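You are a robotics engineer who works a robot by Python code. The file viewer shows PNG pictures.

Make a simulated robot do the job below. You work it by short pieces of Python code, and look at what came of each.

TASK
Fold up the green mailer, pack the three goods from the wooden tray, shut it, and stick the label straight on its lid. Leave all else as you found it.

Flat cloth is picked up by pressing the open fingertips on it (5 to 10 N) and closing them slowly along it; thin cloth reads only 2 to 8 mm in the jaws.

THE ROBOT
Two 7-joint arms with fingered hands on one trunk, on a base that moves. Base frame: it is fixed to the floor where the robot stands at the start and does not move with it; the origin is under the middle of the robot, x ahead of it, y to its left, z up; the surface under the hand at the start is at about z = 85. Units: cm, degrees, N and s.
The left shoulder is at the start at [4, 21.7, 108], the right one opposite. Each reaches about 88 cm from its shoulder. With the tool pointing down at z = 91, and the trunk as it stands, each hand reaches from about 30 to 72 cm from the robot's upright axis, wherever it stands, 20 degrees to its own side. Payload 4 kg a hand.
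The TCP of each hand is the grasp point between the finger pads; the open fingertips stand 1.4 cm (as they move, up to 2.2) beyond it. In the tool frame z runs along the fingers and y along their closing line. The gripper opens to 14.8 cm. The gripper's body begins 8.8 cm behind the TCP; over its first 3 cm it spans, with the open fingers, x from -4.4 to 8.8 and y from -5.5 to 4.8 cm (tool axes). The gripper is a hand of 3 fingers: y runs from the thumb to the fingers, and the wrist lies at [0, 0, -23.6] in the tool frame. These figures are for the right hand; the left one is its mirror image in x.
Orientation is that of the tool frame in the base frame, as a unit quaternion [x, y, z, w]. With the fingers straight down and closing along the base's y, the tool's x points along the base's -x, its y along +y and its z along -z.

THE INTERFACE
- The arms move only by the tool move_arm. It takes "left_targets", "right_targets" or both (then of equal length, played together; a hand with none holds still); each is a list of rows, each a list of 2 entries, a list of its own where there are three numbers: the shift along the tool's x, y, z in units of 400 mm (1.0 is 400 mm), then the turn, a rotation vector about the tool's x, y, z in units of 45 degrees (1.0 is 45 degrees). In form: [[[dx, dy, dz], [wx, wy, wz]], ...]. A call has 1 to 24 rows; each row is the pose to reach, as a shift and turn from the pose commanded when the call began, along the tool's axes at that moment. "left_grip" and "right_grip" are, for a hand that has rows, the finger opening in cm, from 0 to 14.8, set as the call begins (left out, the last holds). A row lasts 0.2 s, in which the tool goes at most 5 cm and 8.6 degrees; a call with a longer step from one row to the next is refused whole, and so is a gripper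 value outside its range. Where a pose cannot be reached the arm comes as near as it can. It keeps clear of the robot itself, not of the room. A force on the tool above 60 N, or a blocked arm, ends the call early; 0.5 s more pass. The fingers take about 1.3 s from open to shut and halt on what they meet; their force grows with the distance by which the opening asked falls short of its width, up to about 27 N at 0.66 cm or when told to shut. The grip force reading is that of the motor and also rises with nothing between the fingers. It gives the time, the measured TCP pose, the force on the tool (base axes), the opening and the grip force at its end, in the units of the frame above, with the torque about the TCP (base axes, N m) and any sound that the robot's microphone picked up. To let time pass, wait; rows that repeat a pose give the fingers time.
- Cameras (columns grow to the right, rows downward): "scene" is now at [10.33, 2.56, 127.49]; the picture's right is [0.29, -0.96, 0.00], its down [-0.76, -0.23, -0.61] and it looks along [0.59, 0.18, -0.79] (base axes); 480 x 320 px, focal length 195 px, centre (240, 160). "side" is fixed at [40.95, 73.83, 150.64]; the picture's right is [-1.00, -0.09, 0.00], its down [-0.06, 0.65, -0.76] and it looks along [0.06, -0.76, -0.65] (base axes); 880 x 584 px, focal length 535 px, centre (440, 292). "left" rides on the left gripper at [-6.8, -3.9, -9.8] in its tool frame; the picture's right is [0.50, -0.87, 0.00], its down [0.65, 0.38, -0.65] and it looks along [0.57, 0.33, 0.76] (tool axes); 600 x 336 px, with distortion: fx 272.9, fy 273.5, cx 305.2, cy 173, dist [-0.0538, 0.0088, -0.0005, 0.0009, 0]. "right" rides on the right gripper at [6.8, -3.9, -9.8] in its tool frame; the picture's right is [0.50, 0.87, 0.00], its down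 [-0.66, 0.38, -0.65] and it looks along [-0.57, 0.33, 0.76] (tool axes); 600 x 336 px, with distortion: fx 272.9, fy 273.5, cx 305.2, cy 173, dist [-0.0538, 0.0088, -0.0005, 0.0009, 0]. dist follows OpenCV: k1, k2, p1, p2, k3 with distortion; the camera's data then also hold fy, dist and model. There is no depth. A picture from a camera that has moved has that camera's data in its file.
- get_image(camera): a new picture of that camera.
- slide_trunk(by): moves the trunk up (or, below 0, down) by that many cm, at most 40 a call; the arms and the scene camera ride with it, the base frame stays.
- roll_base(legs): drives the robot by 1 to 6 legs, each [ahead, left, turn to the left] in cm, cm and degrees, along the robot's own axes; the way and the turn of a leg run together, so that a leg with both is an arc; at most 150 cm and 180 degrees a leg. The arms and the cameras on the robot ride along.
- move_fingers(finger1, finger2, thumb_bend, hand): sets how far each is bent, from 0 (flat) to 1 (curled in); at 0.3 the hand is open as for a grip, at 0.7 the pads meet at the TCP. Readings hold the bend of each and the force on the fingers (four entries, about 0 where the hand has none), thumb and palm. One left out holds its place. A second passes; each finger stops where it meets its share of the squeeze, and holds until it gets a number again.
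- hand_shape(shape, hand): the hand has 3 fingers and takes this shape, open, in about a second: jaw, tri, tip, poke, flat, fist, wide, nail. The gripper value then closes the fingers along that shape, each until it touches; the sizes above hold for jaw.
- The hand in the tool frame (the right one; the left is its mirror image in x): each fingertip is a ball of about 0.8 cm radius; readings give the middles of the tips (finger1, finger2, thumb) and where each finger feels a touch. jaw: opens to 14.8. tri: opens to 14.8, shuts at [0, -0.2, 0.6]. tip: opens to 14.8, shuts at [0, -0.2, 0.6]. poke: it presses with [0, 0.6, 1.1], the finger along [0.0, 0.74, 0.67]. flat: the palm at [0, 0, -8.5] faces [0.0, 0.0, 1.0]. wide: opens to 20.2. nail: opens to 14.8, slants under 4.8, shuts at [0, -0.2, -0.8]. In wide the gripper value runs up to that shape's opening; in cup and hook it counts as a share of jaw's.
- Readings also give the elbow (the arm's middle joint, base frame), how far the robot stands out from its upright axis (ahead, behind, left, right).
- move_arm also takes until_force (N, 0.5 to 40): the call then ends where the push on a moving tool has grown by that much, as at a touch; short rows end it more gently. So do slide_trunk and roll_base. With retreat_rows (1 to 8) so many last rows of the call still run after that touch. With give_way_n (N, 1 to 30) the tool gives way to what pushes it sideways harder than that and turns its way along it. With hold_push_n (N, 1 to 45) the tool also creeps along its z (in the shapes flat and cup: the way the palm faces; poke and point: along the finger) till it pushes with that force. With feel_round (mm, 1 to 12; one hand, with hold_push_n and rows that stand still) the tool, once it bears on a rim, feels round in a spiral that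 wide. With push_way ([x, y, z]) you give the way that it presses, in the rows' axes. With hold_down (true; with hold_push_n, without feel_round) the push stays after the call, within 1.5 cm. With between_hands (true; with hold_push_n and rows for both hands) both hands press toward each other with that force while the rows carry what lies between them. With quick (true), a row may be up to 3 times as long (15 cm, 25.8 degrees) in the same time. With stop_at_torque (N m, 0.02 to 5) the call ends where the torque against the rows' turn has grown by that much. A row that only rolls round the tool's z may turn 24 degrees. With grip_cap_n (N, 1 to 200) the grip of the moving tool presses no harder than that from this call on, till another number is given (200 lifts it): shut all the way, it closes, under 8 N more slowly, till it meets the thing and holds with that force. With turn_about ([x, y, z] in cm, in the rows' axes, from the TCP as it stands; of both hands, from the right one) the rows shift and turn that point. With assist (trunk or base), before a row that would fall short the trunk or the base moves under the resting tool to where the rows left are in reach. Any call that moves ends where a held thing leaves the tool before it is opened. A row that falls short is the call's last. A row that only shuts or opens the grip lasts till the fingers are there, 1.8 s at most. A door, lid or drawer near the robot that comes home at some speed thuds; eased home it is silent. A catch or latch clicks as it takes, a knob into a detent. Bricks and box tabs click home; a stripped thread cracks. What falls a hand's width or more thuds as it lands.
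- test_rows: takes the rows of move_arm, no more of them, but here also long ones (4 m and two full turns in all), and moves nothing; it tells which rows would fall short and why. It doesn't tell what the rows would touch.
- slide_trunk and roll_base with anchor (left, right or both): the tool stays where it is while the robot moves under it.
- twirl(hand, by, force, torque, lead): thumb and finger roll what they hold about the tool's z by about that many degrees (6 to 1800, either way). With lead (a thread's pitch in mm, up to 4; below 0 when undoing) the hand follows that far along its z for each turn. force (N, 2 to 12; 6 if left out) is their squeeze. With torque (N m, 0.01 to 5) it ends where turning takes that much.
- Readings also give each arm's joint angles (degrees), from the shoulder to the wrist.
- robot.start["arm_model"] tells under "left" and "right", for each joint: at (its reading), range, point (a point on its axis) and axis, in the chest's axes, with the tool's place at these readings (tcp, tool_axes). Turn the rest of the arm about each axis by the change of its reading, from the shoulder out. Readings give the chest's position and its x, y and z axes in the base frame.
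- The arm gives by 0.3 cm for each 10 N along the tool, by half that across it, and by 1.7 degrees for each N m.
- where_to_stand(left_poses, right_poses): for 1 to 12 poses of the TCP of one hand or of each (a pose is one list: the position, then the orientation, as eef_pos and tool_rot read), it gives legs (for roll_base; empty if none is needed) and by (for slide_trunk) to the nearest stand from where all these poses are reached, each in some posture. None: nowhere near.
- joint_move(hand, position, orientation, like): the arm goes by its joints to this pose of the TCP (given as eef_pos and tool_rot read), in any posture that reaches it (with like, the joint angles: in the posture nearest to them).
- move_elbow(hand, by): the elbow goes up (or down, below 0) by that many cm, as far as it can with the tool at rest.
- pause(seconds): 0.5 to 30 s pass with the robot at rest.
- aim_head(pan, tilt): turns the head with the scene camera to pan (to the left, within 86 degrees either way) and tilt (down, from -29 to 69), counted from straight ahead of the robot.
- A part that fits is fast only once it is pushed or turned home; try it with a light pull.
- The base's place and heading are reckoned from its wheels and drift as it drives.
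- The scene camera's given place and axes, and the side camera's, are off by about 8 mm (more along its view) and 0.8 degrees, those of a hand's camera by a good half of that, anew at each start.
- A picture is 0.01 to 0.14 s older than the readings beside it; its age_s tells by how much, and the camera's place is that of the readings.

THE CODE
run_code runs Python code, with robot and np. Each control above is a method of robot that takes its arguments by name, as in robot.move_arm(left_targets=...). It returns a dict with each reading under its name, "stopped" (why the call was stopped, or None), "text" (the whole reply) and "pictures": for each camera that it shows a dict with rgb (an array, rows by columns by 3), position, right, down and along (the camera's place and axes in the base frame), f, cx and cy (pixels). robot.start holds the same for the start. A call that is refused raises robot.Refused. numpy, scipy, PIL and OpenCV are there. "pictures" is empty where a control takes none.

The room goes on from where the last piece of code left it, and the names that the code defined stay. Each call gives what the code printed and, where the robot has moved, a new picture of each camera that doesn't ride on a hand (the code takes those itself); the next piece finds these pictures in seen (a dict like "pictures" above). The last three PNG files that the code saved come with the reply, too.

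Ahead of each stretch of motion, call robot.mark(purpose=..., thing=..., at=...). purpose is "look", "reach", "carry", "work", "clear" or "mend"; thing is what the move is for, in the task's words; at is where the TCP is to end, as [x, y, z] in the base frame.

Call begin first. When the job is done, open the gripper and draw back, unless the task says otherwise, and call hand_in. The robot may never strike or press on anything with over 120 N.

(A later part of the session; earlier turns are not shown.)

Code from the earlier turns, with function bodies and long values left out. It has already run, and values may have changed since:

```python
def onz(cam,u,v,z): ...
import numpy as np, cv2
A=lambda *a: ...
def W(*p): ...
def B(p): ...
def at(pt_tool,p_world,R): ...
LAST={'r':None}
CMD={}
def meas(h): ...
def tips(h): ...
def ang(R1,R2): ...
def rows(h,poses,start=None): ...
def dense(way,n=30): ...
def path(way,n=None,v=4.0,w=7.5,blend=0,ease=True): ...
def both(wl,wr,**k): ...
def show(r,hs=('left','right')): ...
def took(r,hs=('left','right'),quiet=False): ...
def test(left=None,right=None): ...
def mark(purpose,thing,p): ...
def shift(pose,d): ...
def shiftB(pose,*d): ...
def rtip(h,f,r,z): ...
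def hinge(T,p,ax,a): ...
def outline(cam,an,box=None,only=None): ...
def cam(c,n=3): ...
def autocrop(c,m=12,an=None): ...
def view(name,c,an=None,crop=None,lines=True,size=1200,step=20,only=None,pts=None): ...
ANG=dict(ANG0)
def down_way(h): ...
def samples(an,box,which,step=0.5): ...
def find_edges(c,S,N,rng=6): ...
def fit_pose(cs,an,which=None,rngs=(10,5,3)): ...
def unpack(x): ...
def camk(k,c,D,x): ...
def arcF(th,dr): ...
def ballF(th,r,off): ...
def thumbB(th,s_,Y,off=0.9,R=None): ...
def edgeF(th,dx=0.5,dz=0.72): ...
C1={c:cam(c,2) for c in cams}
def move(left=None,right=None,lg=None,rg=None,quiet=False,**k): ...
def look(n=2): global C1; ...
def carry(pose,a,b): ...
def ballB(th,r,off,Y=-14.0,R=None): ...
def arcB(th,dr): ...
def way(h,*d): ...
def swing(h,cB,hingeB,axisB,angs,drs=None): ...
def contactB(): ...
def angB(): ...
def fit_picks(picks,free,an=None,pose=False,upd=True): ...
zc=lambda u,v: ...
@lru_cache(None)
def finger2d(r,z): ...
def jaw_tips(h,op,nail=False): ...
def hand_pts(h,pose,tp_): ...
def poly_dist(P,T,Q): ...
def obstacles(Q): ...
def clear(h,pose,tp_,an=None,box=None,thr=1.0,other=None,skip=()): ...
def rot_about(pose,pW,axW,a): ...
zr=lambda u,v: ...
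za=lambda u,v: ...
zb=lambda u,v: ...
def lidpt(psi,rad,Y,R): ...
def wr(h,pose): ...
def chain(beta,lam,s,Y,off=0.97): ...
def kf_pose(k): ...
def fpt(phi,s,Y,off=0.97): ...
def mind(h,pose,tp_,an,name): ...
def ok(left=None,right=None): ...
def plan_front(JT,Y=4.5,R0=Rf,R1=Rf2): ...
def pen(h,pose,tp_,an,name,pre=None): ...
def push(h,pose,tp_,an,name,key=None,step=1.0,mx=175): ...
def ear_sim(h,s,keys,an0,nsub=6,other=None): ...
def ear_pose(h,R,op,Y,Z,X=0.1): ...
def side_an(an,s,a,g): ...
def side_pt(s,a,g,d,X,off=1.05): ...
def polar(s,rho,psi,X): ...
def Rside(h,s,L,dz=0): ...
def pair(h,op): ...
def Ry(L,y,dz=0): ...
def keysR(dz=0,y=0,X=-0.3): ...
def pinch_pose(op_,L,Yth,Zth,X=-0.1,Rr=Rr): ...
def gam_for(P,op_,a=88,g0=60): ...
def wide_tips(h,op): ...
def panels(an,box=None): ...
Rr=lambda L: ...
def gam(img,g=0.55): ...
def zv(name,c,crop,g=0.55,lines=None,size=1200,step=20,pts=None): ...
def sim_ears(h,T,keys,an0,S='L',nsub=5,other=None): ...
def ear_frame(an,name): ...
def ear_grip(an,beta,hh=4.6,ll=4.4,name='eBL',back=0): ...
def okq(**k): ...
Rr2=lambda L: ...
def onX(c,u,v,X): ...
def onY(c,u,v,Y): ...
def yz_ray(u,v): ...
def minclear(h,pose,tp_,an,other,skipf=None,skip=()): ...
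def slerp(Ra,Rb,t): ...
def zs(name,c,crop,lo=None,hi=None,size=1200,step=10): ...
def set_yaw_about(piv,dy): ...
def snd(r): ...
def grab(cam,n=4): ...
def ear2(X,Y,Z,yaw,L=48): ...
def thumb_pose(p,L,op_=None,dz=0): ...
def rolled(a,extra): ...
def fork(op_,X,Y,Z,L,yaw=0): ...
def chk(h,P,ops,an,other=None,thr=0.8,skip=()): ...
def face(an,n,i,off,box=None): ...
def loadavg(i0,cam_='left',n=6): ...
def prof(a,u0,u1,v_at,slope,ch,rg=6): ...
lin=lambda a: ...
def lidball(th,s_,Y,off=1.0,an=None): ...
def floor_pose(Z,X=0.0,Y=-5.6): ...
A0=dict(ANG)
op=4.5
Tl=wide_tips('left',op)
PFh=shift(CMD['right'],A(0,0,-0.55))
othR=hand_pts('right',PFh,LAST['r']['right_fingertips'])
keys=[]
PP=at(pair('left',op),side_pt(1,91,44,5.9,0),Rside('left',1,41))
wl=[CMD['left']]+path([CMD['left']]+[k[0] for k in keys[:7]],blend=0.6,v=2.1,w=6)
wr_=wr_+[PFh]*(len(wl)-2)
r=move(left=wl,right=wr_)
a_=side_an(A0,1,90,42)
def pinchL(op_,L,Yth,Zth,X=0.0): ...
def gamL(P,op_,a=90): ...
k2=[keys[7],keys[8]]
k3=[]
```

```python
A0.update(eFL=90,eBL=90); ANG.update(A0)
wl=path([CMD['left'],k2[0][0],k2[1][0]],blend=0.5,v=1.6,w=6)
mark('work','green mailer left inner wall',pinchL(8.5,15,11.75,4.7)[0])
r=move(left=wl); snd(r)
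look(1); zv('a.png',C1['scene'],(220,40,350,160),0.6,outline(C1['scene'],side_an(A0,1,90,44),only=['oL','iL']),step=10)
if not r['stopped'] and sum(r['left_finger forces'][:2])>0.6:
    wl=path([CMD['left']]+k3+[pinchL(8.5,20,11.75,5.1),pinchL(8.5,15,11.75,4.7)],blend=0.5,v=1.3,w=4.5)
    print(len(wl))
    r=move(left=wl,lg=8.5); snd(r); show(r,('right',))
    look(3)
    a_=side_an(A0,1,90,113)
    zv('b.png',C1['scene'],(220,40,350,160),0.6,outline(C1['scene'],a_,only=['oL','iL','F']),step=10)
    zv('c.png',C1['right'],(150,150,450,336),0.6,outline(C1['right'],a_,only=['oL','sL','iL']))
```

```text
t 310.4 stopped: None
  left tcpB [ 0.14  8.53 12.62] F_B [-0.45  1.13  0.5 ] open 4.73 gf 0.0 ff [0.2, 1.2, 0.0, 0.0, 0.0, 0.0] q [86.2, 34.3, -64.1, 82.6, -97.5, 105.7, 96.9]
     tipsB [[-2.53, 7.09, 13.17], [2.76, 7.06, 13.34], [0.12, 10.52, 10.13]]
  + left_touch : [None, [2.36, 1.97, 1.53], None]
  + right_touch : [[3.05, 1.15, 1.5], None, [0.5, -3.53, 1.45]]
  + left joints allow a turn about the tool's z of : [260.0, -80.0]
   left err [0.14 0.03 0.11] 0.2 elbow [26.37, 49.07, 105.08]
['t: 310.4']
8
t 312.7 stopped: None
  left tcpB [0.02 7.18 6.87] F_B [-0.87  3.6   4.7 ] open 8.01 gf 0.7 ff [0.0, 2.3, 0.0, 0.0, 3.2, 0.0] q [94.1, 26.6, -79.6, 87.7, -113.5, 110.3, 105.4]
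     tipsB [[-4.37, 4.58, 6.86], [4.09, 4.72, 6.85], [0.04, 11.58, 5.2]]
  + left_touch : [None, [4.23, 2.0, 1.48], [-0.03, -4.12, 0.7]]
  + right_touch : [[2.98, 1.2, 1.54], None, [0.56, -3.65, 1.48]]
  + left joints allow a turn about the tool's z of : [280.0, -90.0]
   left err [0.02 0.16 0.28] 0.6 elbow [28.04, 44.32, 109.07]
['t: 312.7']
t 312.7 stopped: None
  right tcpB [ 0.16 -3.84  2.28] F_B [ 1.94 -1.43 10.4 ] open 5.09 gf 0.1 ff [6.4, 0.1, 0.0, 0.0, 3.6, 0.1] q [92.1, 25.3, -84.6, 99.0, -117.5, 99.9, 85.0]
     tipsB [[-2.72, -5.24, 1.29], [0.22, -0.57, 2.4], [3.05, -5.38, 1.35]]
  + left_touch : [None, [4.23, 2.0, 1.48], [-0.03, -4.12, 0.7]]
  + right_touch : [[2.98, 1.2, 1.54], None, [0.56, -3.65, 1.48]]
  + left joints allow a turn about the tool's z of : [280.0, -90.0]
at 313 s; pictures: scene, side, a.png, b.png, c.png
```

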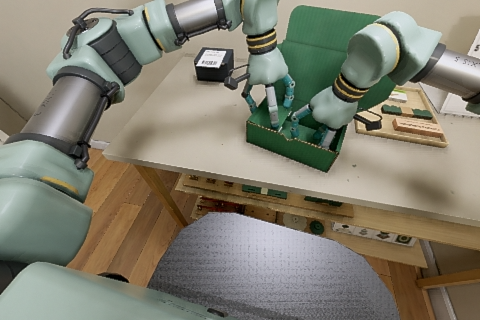

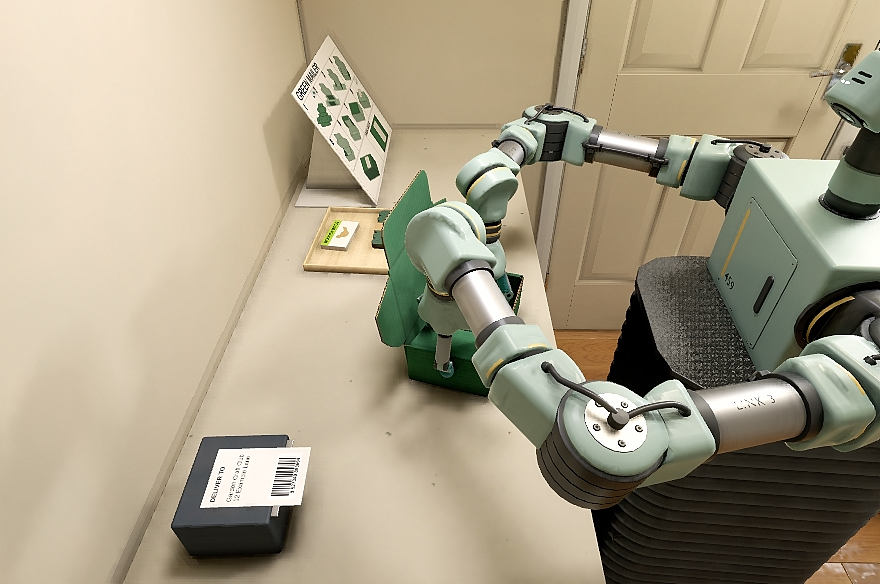

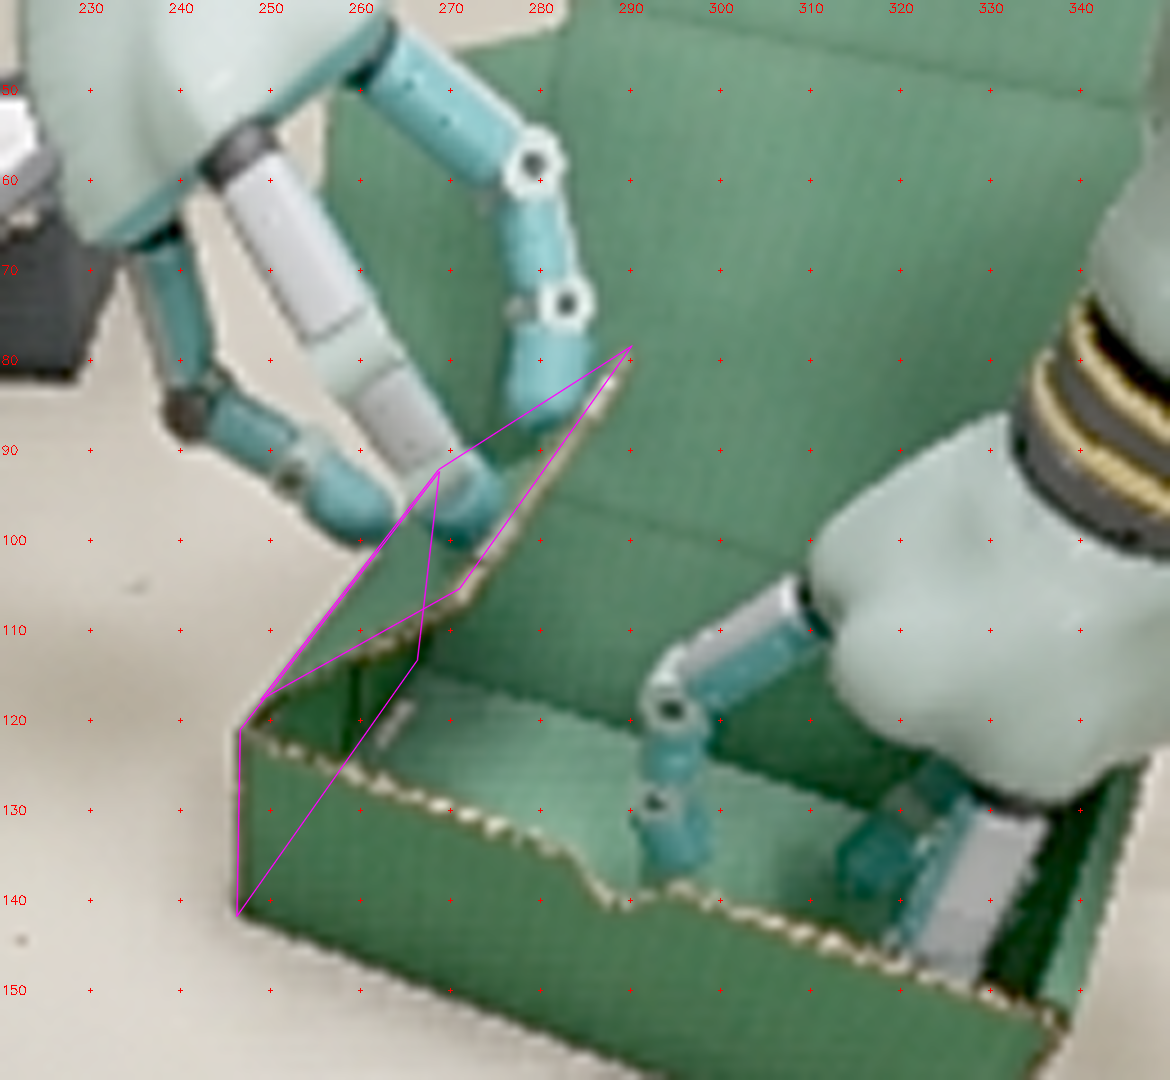

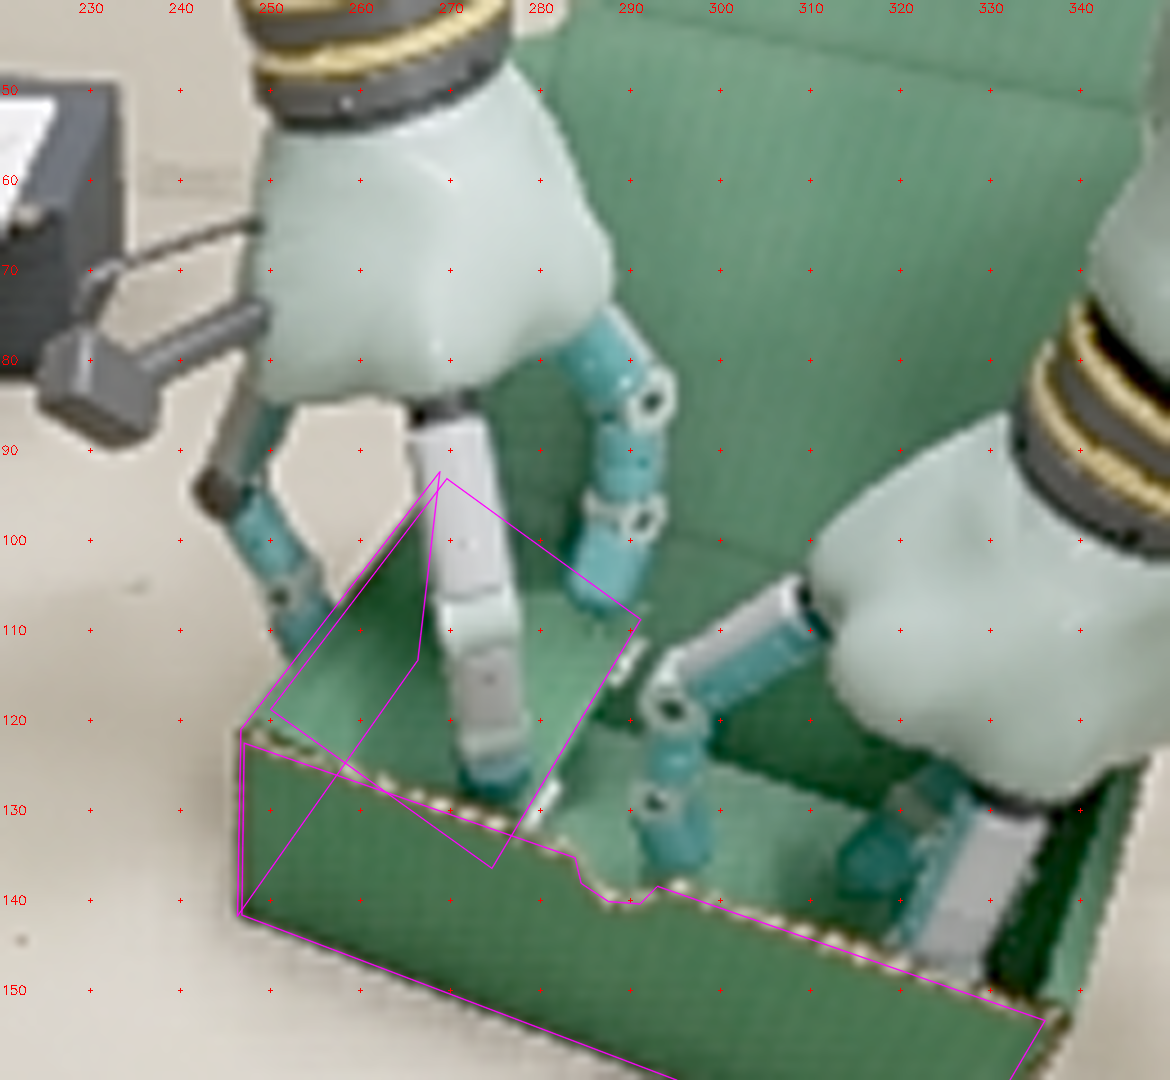

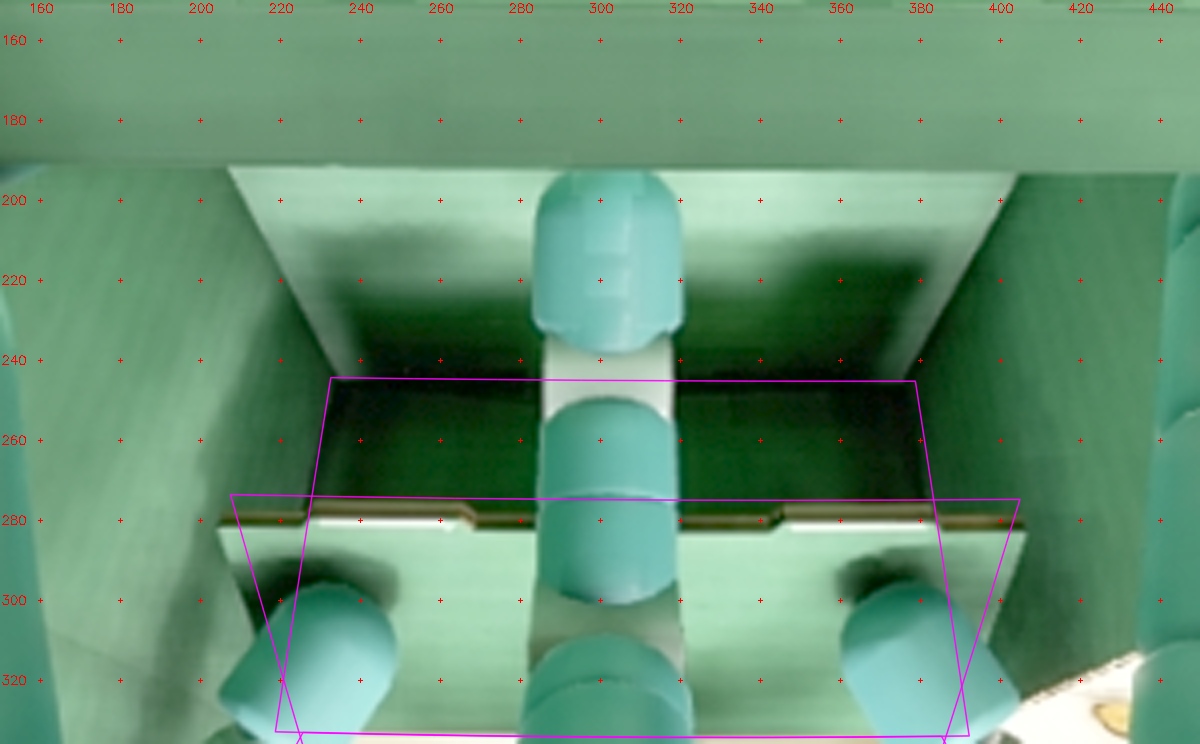

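```python
ks=[pinchL(6.6,12,11.72,4.45),pinchL(4.8,7,11.72,4.0),pinchL(3.0,3,11.72,3.9)]
wl=path([CMD['left']]+ks,n=8,ease=False)+[ks[-1]]
mark('work','green mailer left inner wall',ks[-1][0])
r=move(left=wl,lg=2.9,grip_cap_n=7); snd(r); show(r,('right',))
look(4)
a_=side_an(A0,1,90,168)
zv('a.png',C1['scene'],(220,40,350,160),0.6,outline(C1['scene'],a_,only=['oL','iL','F']),step=10)
zv('b.png',C1['right'],(200,200,410,336),0.5,None,step=10)
zv('c.png',C1['left'],(0,0,600,336),0.6,None)
```

```text
t 315.1 stopped: None
  left tcpB [-0.02  9.49  4.83] F_B [1.03 2.37 2.9 ] open 3.49 gf 6.7 ff [0.7, 1.8, 0.0, 0.0, 5.3, 0.0] q [97.7, 24.4, -87.9, 88.4, -119.3, 113.8, 105.4]
     tipsB [[-1.99, 8.26, 4.58], [1.83, 8.27, 4.5], [0.01, 11.64, 4.29]]
  + left_touch : [[-1.99, 0.63, 1.04], [1.8, 0.7, 1.06], [-0.04, -1.59, 0.49]]
  + right_touch : [[2.97, 1.24, 1.49], None, [0.47, -3.57, 1.51]]
  + left joints allow a turn about the tool's z of : [280.0, -90.0]
   left err [-0.02  0.04  0.21] 0.4 elbow [28.43, 43.13, 110.87]
['t: 315.1']
t 315.1 stopped: None
  right tcpB [ 0.16 -3.85  2.32] F_B [ 0.8   0.07 10.7 ] open 4.98 gf 0.1 ff [9.2, 0.0, 0.0, 0.1, 1.6, 0.0] q [92.1, 25.3, -84.6, 98.9, -117.3, 100.0, 84.9]
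     tipsB [[-2.59, -5.27, 1.42], [0.21, -0.58, 2.44], [3.05, -5.38, 1.39]]
  + left_touch : [[-1.99, 0.63, 1.04], [1.8, 0.7, 1.06], [-0.04, -1.59, 0.49]]
  + right_touch : [[2.97, 1.24, 1.49], None, [0.47, -3.57, 1.51]]
  + left joints allow a turn about the tool's z of : [280.0, -90.0]
at 315 s; pictures: scene, side, a.png, b.png, c.png
```

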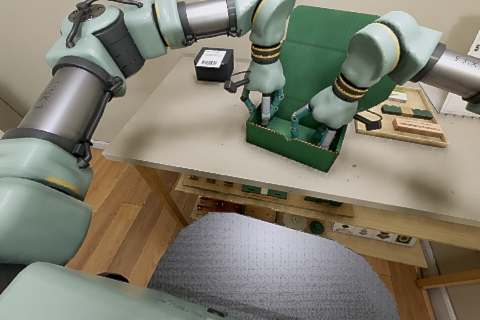

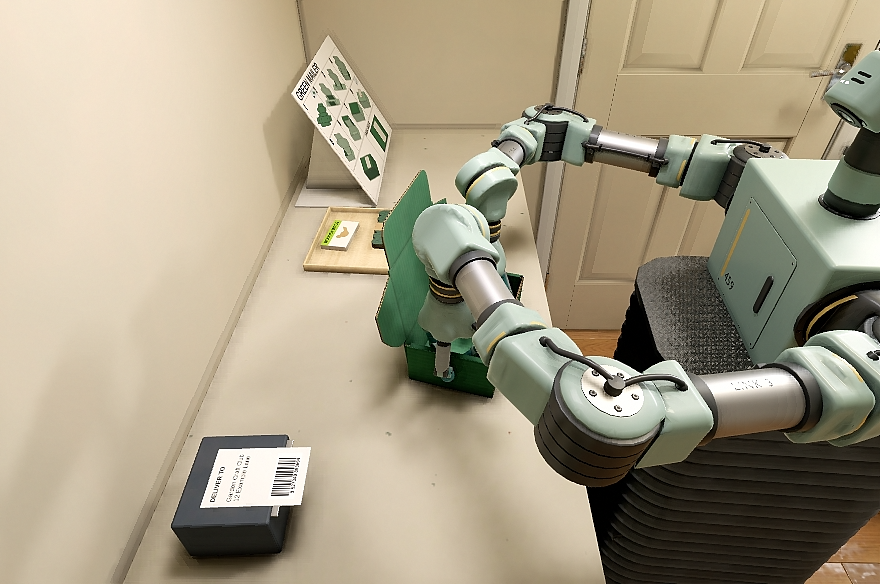

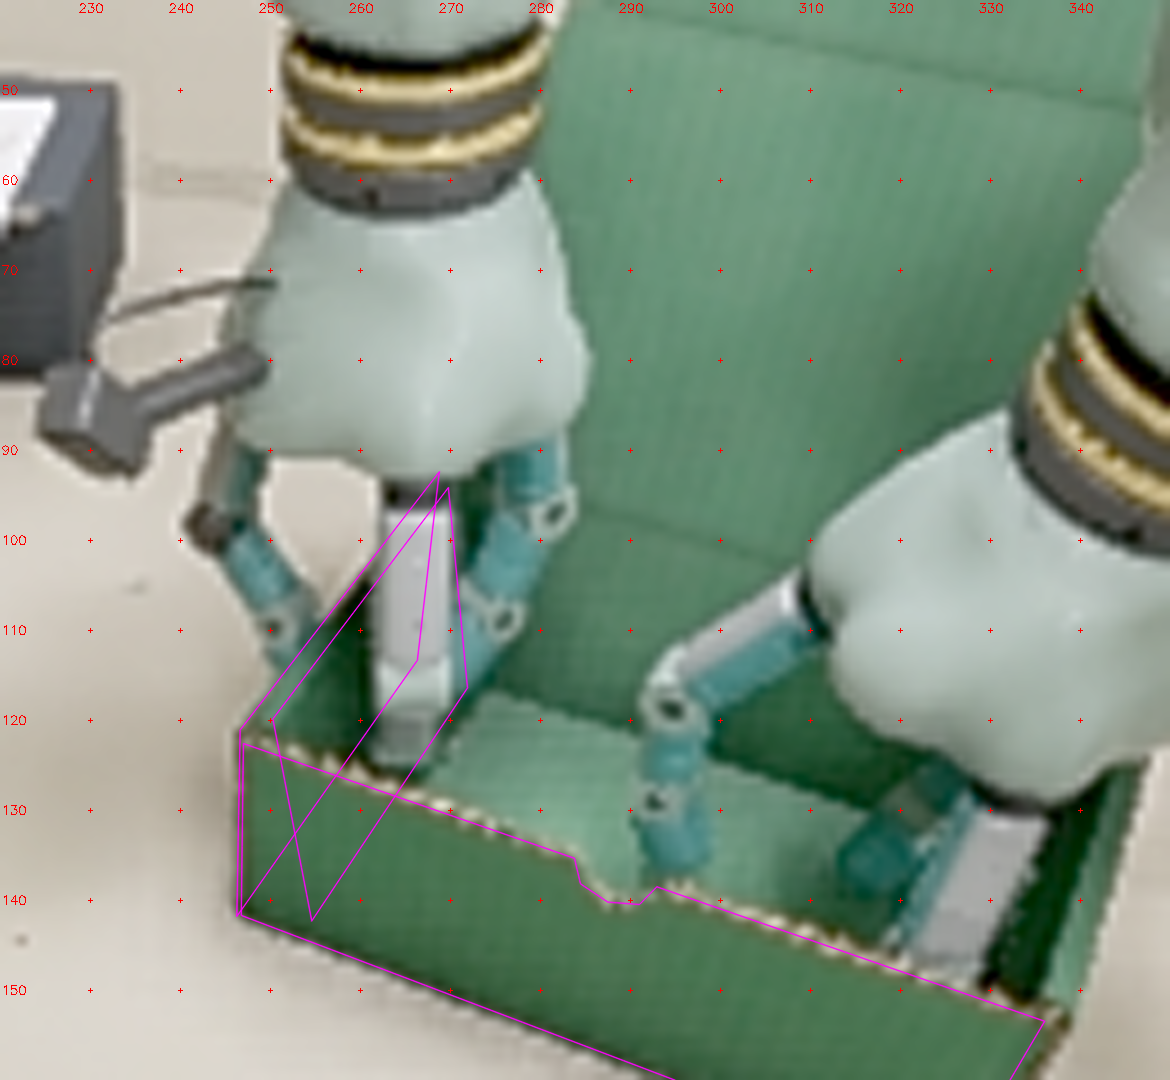

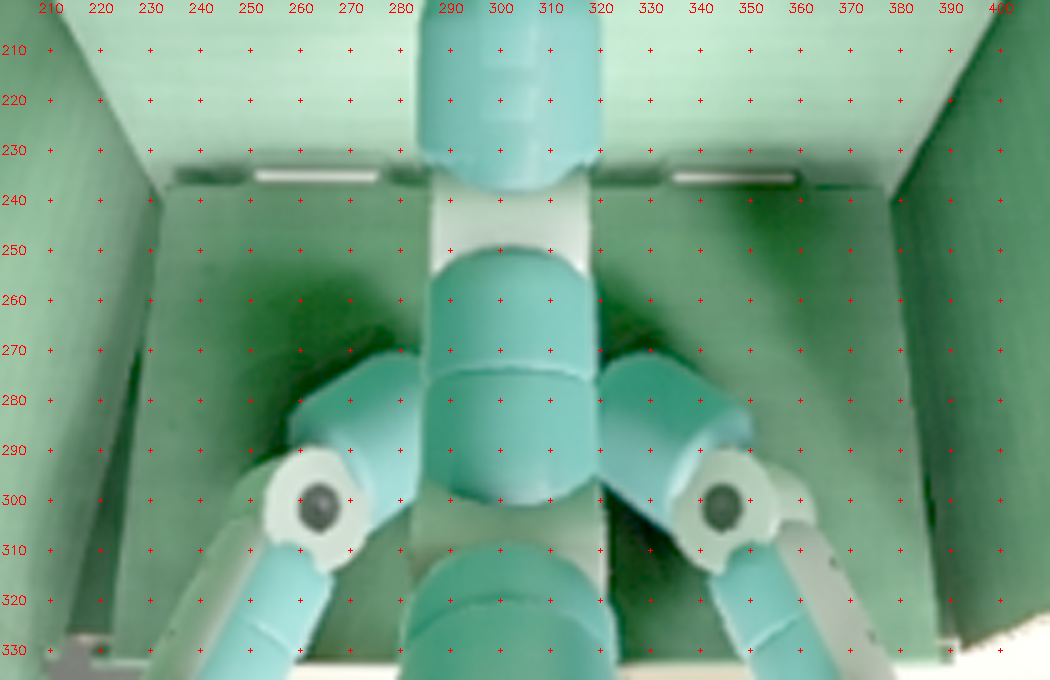

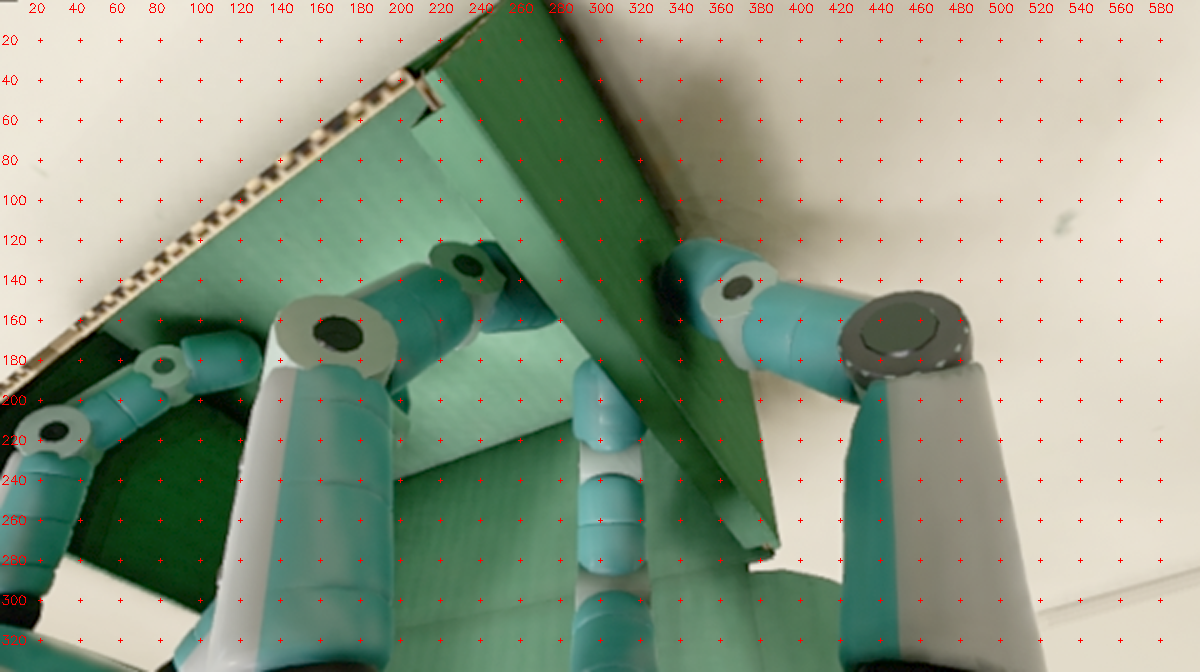

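```python
Pp=pinchL(1.6,1,11.68,4.35); print(B(CMD['left'][0]),B(Pp[0]))
wl=path([CMD['left'],Pp],n=6,ease=False)+[Pp]*2
mark('work','green mailer left inner wall',Pp[0])
r=move(left=wl,lg=0.8,grip_cap_n=7.9); snd(r); show(r,('right',))
look(4)
zv('b.png',C1['right'],(200,200,410,336),0.5,None,step=10)
zv('c.png',C1['left'],(0,0,600,336),0.6,None)
```

```text
[0.   9.45 4.62] [ 0.   10.09  4.98]
t 317.5 stopped: None
  left tcpB [0.08 9.94 4.88] F_B [ 0.76 -2.6   0.6 ] open 2.48 gf 8.3 ff [3.2, 5.5, 0.0, 0.0, 5.7, 0.0] q [98.6, 24.3, -89.0, 88.3, -119.7, 114.5, 104.7]
     tipsB [[-1.38, 8.71, 4.44], [1.35, 8.76, 4.48], [0.12, 11.72, 4.2]]
  + left_mean force : [-0.42, -3.09, -0.21]
  + left_touch : [[-1.44, 0.64, 1.04], [1.37, 0.74, 1.1], [-0.01, -1.22, 0.55]]
  + right_mean force : [1.93, 1.41, 11.22]
  + right_touch : [[3.14, 1.36, 1.52], None, [0.49, -3.52, 1.46]]
  + left joints allow a turn about the tool's z of : [280.0, -90.0]
   left err [ 0.08 -0.16 -0.1 ] 0.5 elbow [28.64, 43.41, 111.19]
['t: 317.5']
t 317.5 stopped: None
  right tcpB [ 0.01 -3.79  2.3 ] F_B [1.41 2.04 9.9 ] open 5.07 gf 0.1 ff [8.9, 0.0, 0.0, 0.1, 1.9, 0.0] q [92.0, 25.3, -84.6, 99.0, -117.3, 99.9, 84.9]
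     tipsB [[-2.93, -5.22, 1.32], [0.06, -0.52, 2.43], [2.9, -5.32, 1.36]]
  + left_mean force : [-0.42, -3.09, -0.21]
  + left_touch : [[-1.44, 0.64, 1.04], [1.37, 0.74, 1.1], [-0.01, -1.22, 0.55]]
  + right_mean force : [1.93, 1.41, 11.22]
  + right_touch : [[3.14, 1.36, 1.52], None, [0.49, -3.52, 1.46]]
  + left joints allow a turn about the tool's z of : [280.0, -90.0]
at 318 s; pictures: scene, side, b.png, c.png
```

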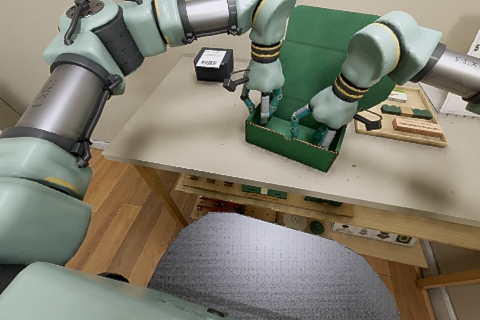

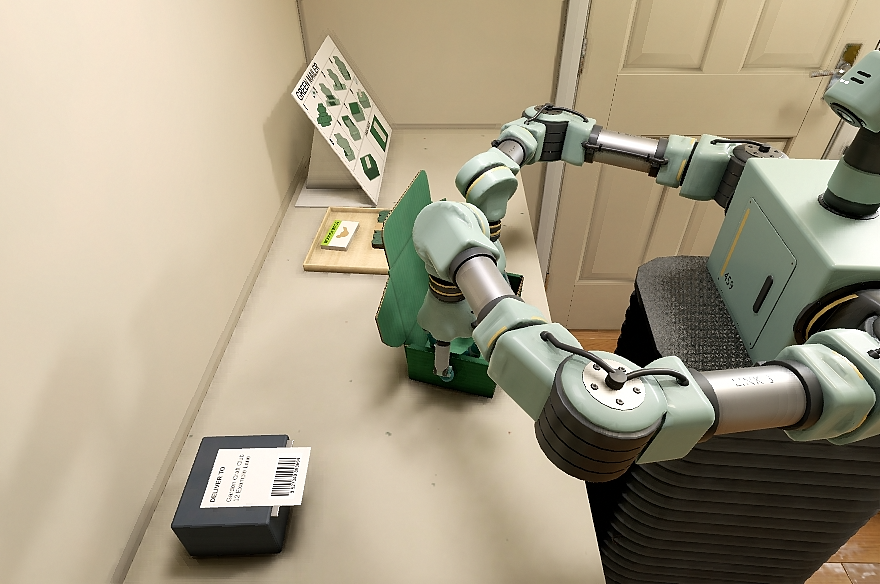

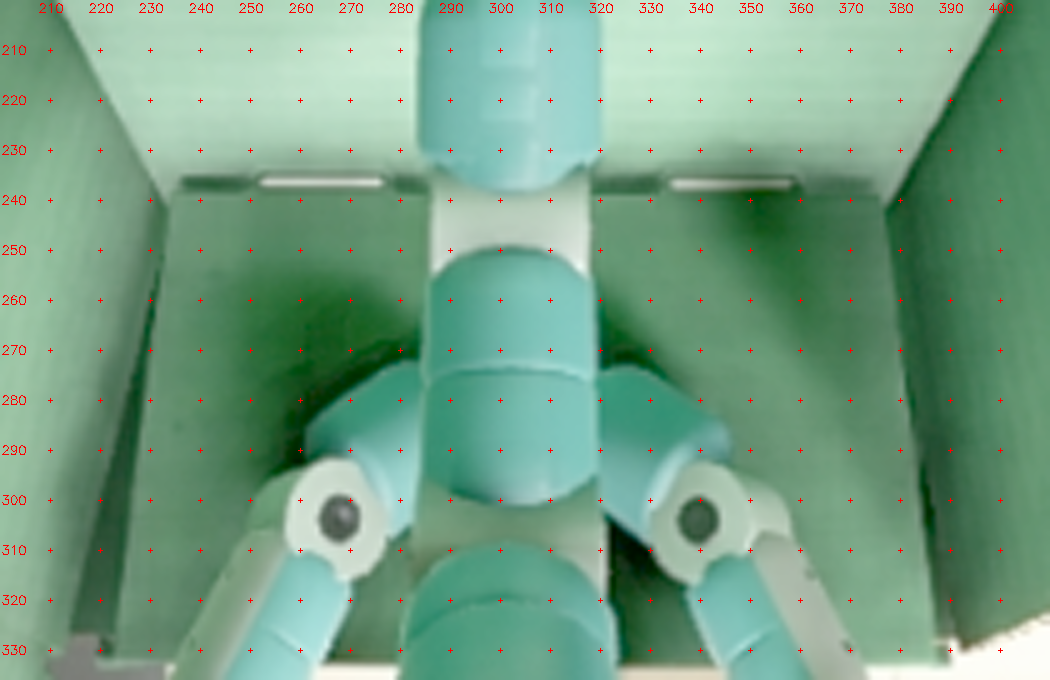

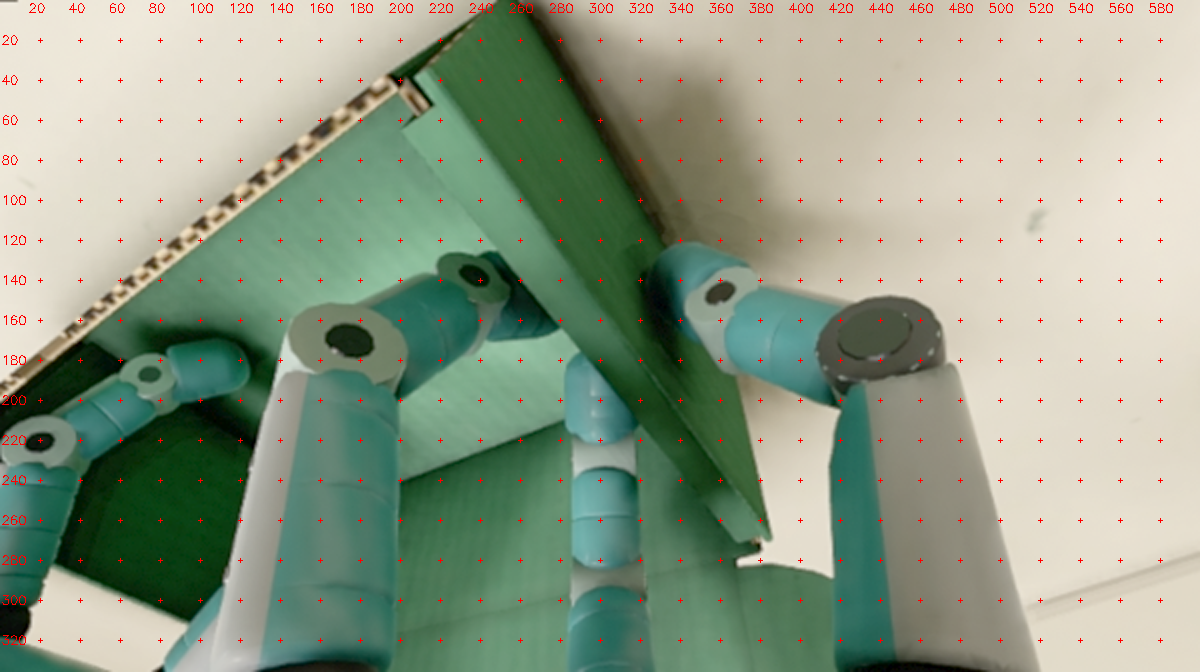

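```python
cr=C1['right']; print(B(onz(cr,264,235,85.25)),B(onz(cr,264,242,85.25)))
r=move(left=[CMD['left']]*3,lg=1.4,grip_cap_n=14); snd(r); show(r,('right',))
look(4)
zv('b.png',C1['right'],(200,200,410,336),0.5,None,step=10)
zv('c.png',C1['left'],(0,0,600,336),0.6,None)
```

```text
[3.72 8.54 0.25] [ 3.91 10.14  0.25]
t 318.7 stopped: None
  left tcpB [0.11 9.99 5.  ] F_B [ 0.3  -2.39 -0.2 ] open 2.14 gf 14.0 ff [6.4, 7.4, 0.0, 0.0, 11.4, 0.0] q [98.6, 24.3, -89.0, 88.2, -119.7, 114.6, 104.7]
     tipsB [[-0.89, 8.93, 4.83], [0.66, 8.92, 4.78], [0.15, 11.55, 4.38]]
  + left_mean force : [-0.59, -2.34, -0.05]
  + left_touch : [[-0.82, 0.46, 0.83], [0.61, 0.56, 0.81], [0.04, -1.13, 0.6]]
  + right_mean force : [0.9, 0.68, 11.1]
  + right_touch : [[3.08, 1.34, 1.55], None, [0.46, -3.6, 1.48]]
  + left joints allow a turn about the tool's z of : [280.0, -90.0]
   left err [ 0.11 -0.1   0.02] 0.5 elbow [28.64, 43.41, 111.19]
['t: 318.7']
t 318.7 stopped: None
  right tcpB [ 0.   -3.78  2.32] F_B [ 0.27  0.67 12.5 ] open 4.93 gf 0.1 ff [7.4, 0.0, 0.1, 0.0, 4.3, 0.0] q [92.1, 25.3, -84.6, 99.1, -117.5, 100.0, 85.1]
     tipsB [[-2.93, -5.21, 1.34], [0.06, -0.51, 2.45], [2.89, -5.31, 1.39]]
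  + left_mean force : [-0.59, -2.34, -0.05]
  + left_touch : [[-0.82, 0.46, 0.83], [0.61, 0.56, 0.81], [0.04, -1.13, 0.6]]
  + right_mean force : [0.9, 0.68, 11.1]
  + right_touch : [[3.08, 1.34, 1.55], None, [0.46, -3.6, 1.48]]
  + left joints allow a turn about the tool's z of : [280.0, -90.0]
at 319 s; pictures: scene, side, b.png, c.png
```

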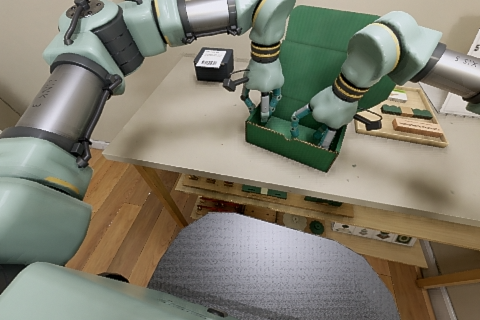

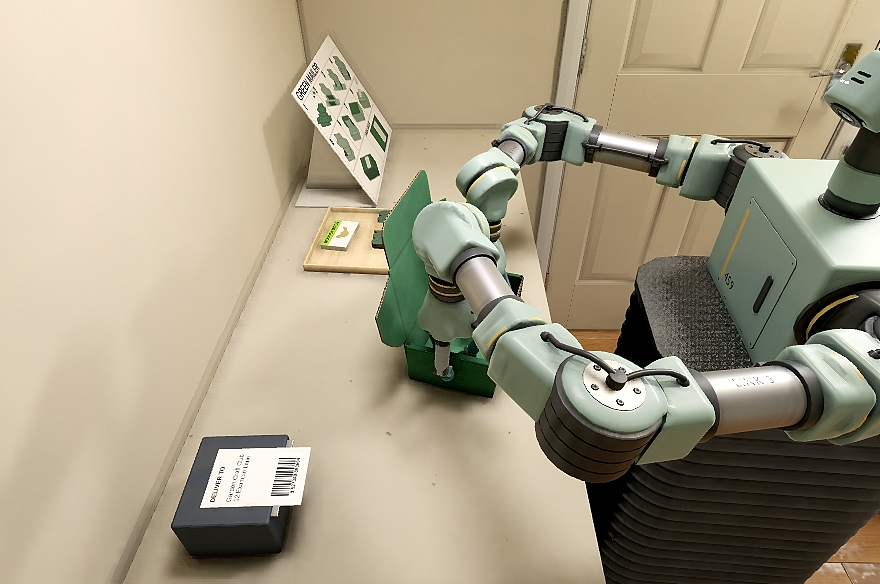

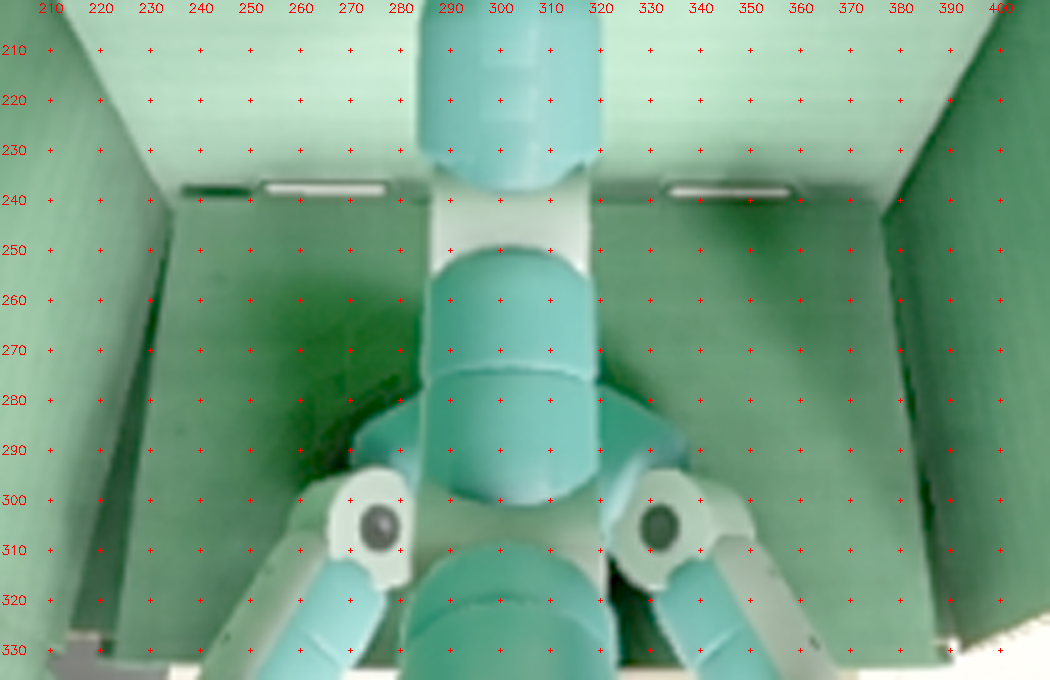

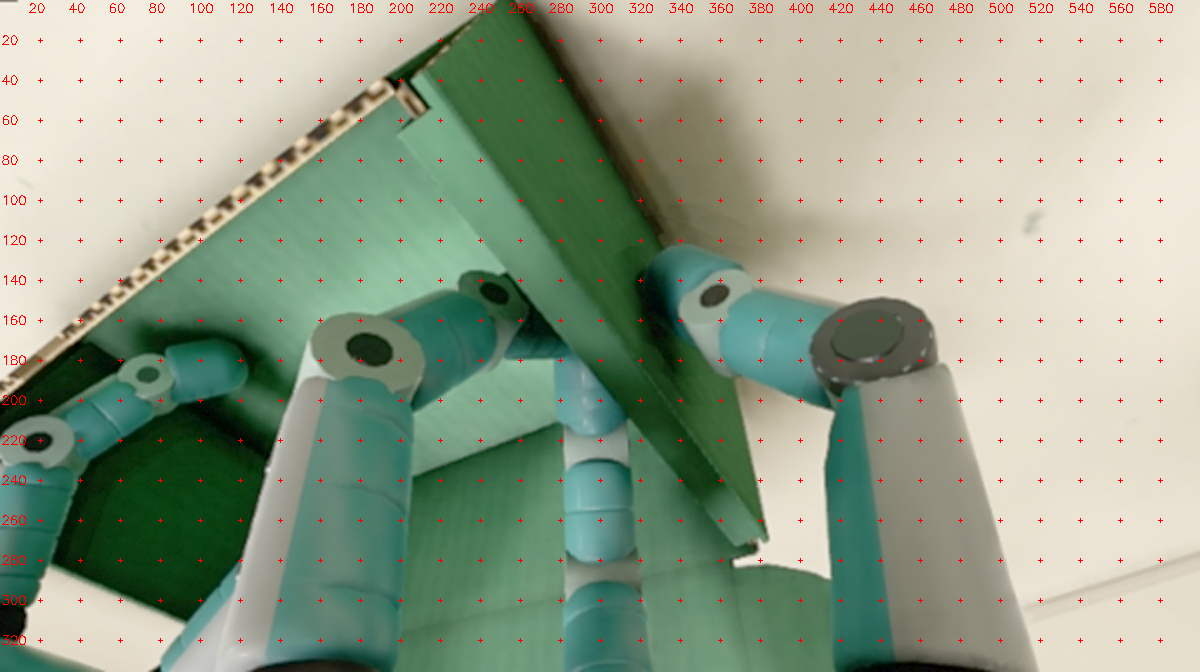

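```python
Pq=pinchL(3.1,0,11.85,1.9); print(B(Pq[0]),B(Pq[0]+Pq[1]@pair('left',3.1)),clear('left',Pq,wide_tips('left',3.1),side_an(A0,1,90,169),thr=0.8,other=othR))
mark('work','green mailer left inner wall',Pq[0])
wl=[shiftB(CMD['left'],0,-0.2,0)]+path([shiftB(CMD['left'],0,-0.2,0),Pq],n=4)
r=move(left=wl,lg=3.1); snd(r)
look(2)
zv('b.png',C1['right'],(200,200,410,336),0.5,None,step=10)
```

```text
[-0.   9.5  2.5] [-0.    8.33  1.9 ] f0_tip/iL -0.3 f1_tip/iL -0.3 f1_dist/iL -0.0 f0_dist/iL -0.0 f2_tip/oL 0.1 f2_tip/eFL 0.4 f2_tip/eBL 0.4 f2_dist/oL 0.5 f0_tip/base 0.7 f1_tip/base 0.7 f2_dist/eFL 0.8
t 321.4 stopped: None
  left tcpB [-0.01  9.32  2.55] F_B [ 0.19 -0.88  2.3 ] open 3.06 gf 1.7 ff [1.4, 0.8, 0.1, 0.1, 1.5, 0.0] q [96.4, 23.2, -90.0, 88.5, -121.4, 113.1, 106.6]
     tipsB [[-1.61, 8.27, 2.12], [1.85, 8.08, 2.16], [0.01, 11.63, 1.94]]
  + left_touch : [[-1.7, 0.56, 0.6], [1.8, 0.48, 0.65], [-0.01, -1.61, 0.6]]
  + right_touch : [[2.98, 1.25, 1.49], None, [0.46, -3.58, 1.5]]
  + left joints allow a turn about the tool's z of : [280.0, -90.0]
   left err [-0.01 -0.18  0.05] 0.3 elbow [29.2, 42.19, 109.87]
['t: 321.4']
at 321 s; pictures: scene, side, b.png
```

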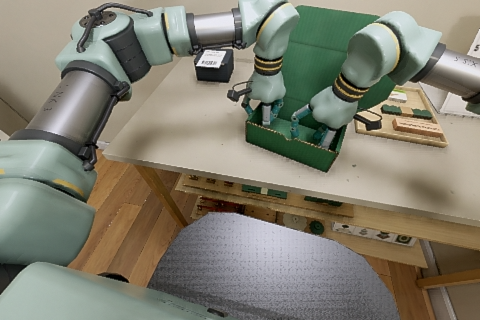

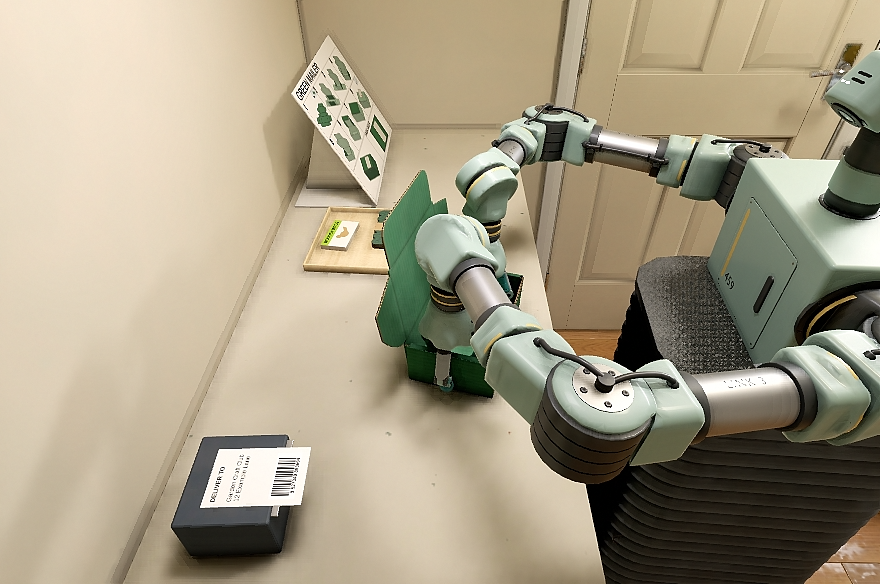

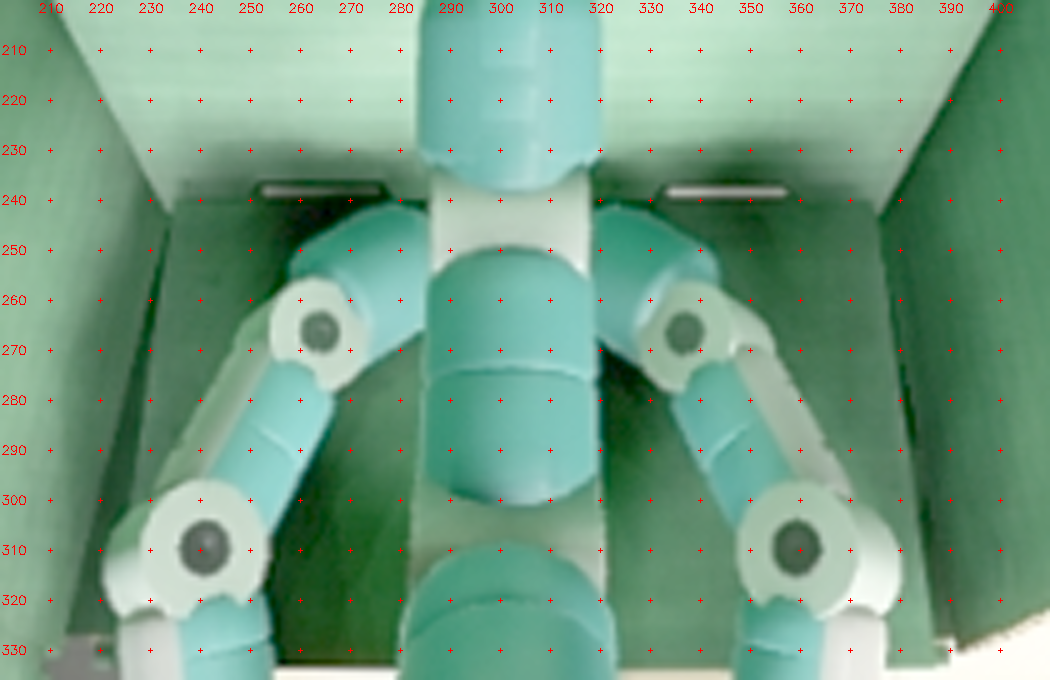

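```python
Pp=pinchL(1.5,4,11.62,2.05); print(B(Pp[0]))
wl=path([CMD['left'],Pp],n=2,ease=False)+[Pp]*2
mark('work','green mailer left inner wall',Pp[0])
r=move(left=wl,lg=1.3,grip_cap_n=16); snd(r); show(r,('right',))
look(4)
zv('b.png',C1['right'],(200,200,410,336),0.5,None,step=10)
zv('c.png',C1['left'],(0,0,600,336),0.6,None)
```

```text
[-0.   10.12  2.76]
t 322.7 stopped: None
  left tcpB [ 0.05 10.1   2.65] F_B [-0.6  -1.05 -4.  ] open 1.99 gf 16.4 ff [11.2, 10.4, 0.0, 0.1, 10.6, 0.1] q [94.9, 25.9, -87.6, 89.0, -119.7, 111.2, 105.5]
     tipsB [[-0.41, 9.47, 2.62], [0.77, 9.48, 2.65], [0.05, 11.52, 2.18]]
  + left_mean force : [-0.54, -1.21, -3.22]
  + left_touch : [[-0.18, 0.34, 0.02], [0.42, 0.33, 0.12], [0.09, -0.88, 0.5]]
  + right_mean force : [0.13, 0.27, 11.92]
  + right_touch : [[3.01, 1.2, 1.54], None, [0.53, -3.58, 1.49]]
  + left joints allow a turn about the tool's z of : [280.0, -90.0]
   left err [ 0.05 -0.01 -0.11] 0.2 elbow [28.24, 43.98, 108.76]
['t: 322.7']
t 322.7 stopped: None
  right tcpB [-0.04 -3.78  2.31] F_B [-0.04  0.2  10.9 ] open 5.08 gf 0.1 ff [7.6, 0.1, 0.0, 0.0, 3.2, 0.1] q [92.1, 25.3, -84.6, 98.9, -117.2, 100.0, 84.9]
     tipsB [[-2.86, -5.26, 1.34], [0.02, -0.51, 2.44], [2.85, -5.31, 1.37]]
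  + left_mean force : [-0.54, -1.21, -3.22]
  + left_touch : [[-0.18, 0.34, 0.02], [0.42, 0.33, 0.12], [0.09, -0.88, 0.5]]
  + right_mean force : [0.13, 0.27, 11.92]
  + right_touch : [[3.01, 1.2, 1.54], None, [0.53, -3.58, 1.49]]
  + left joints allow a turn about the tool's z of : [280.0, -90.0]
at 323 s; pictures: scene, side, b.png, c.png
```

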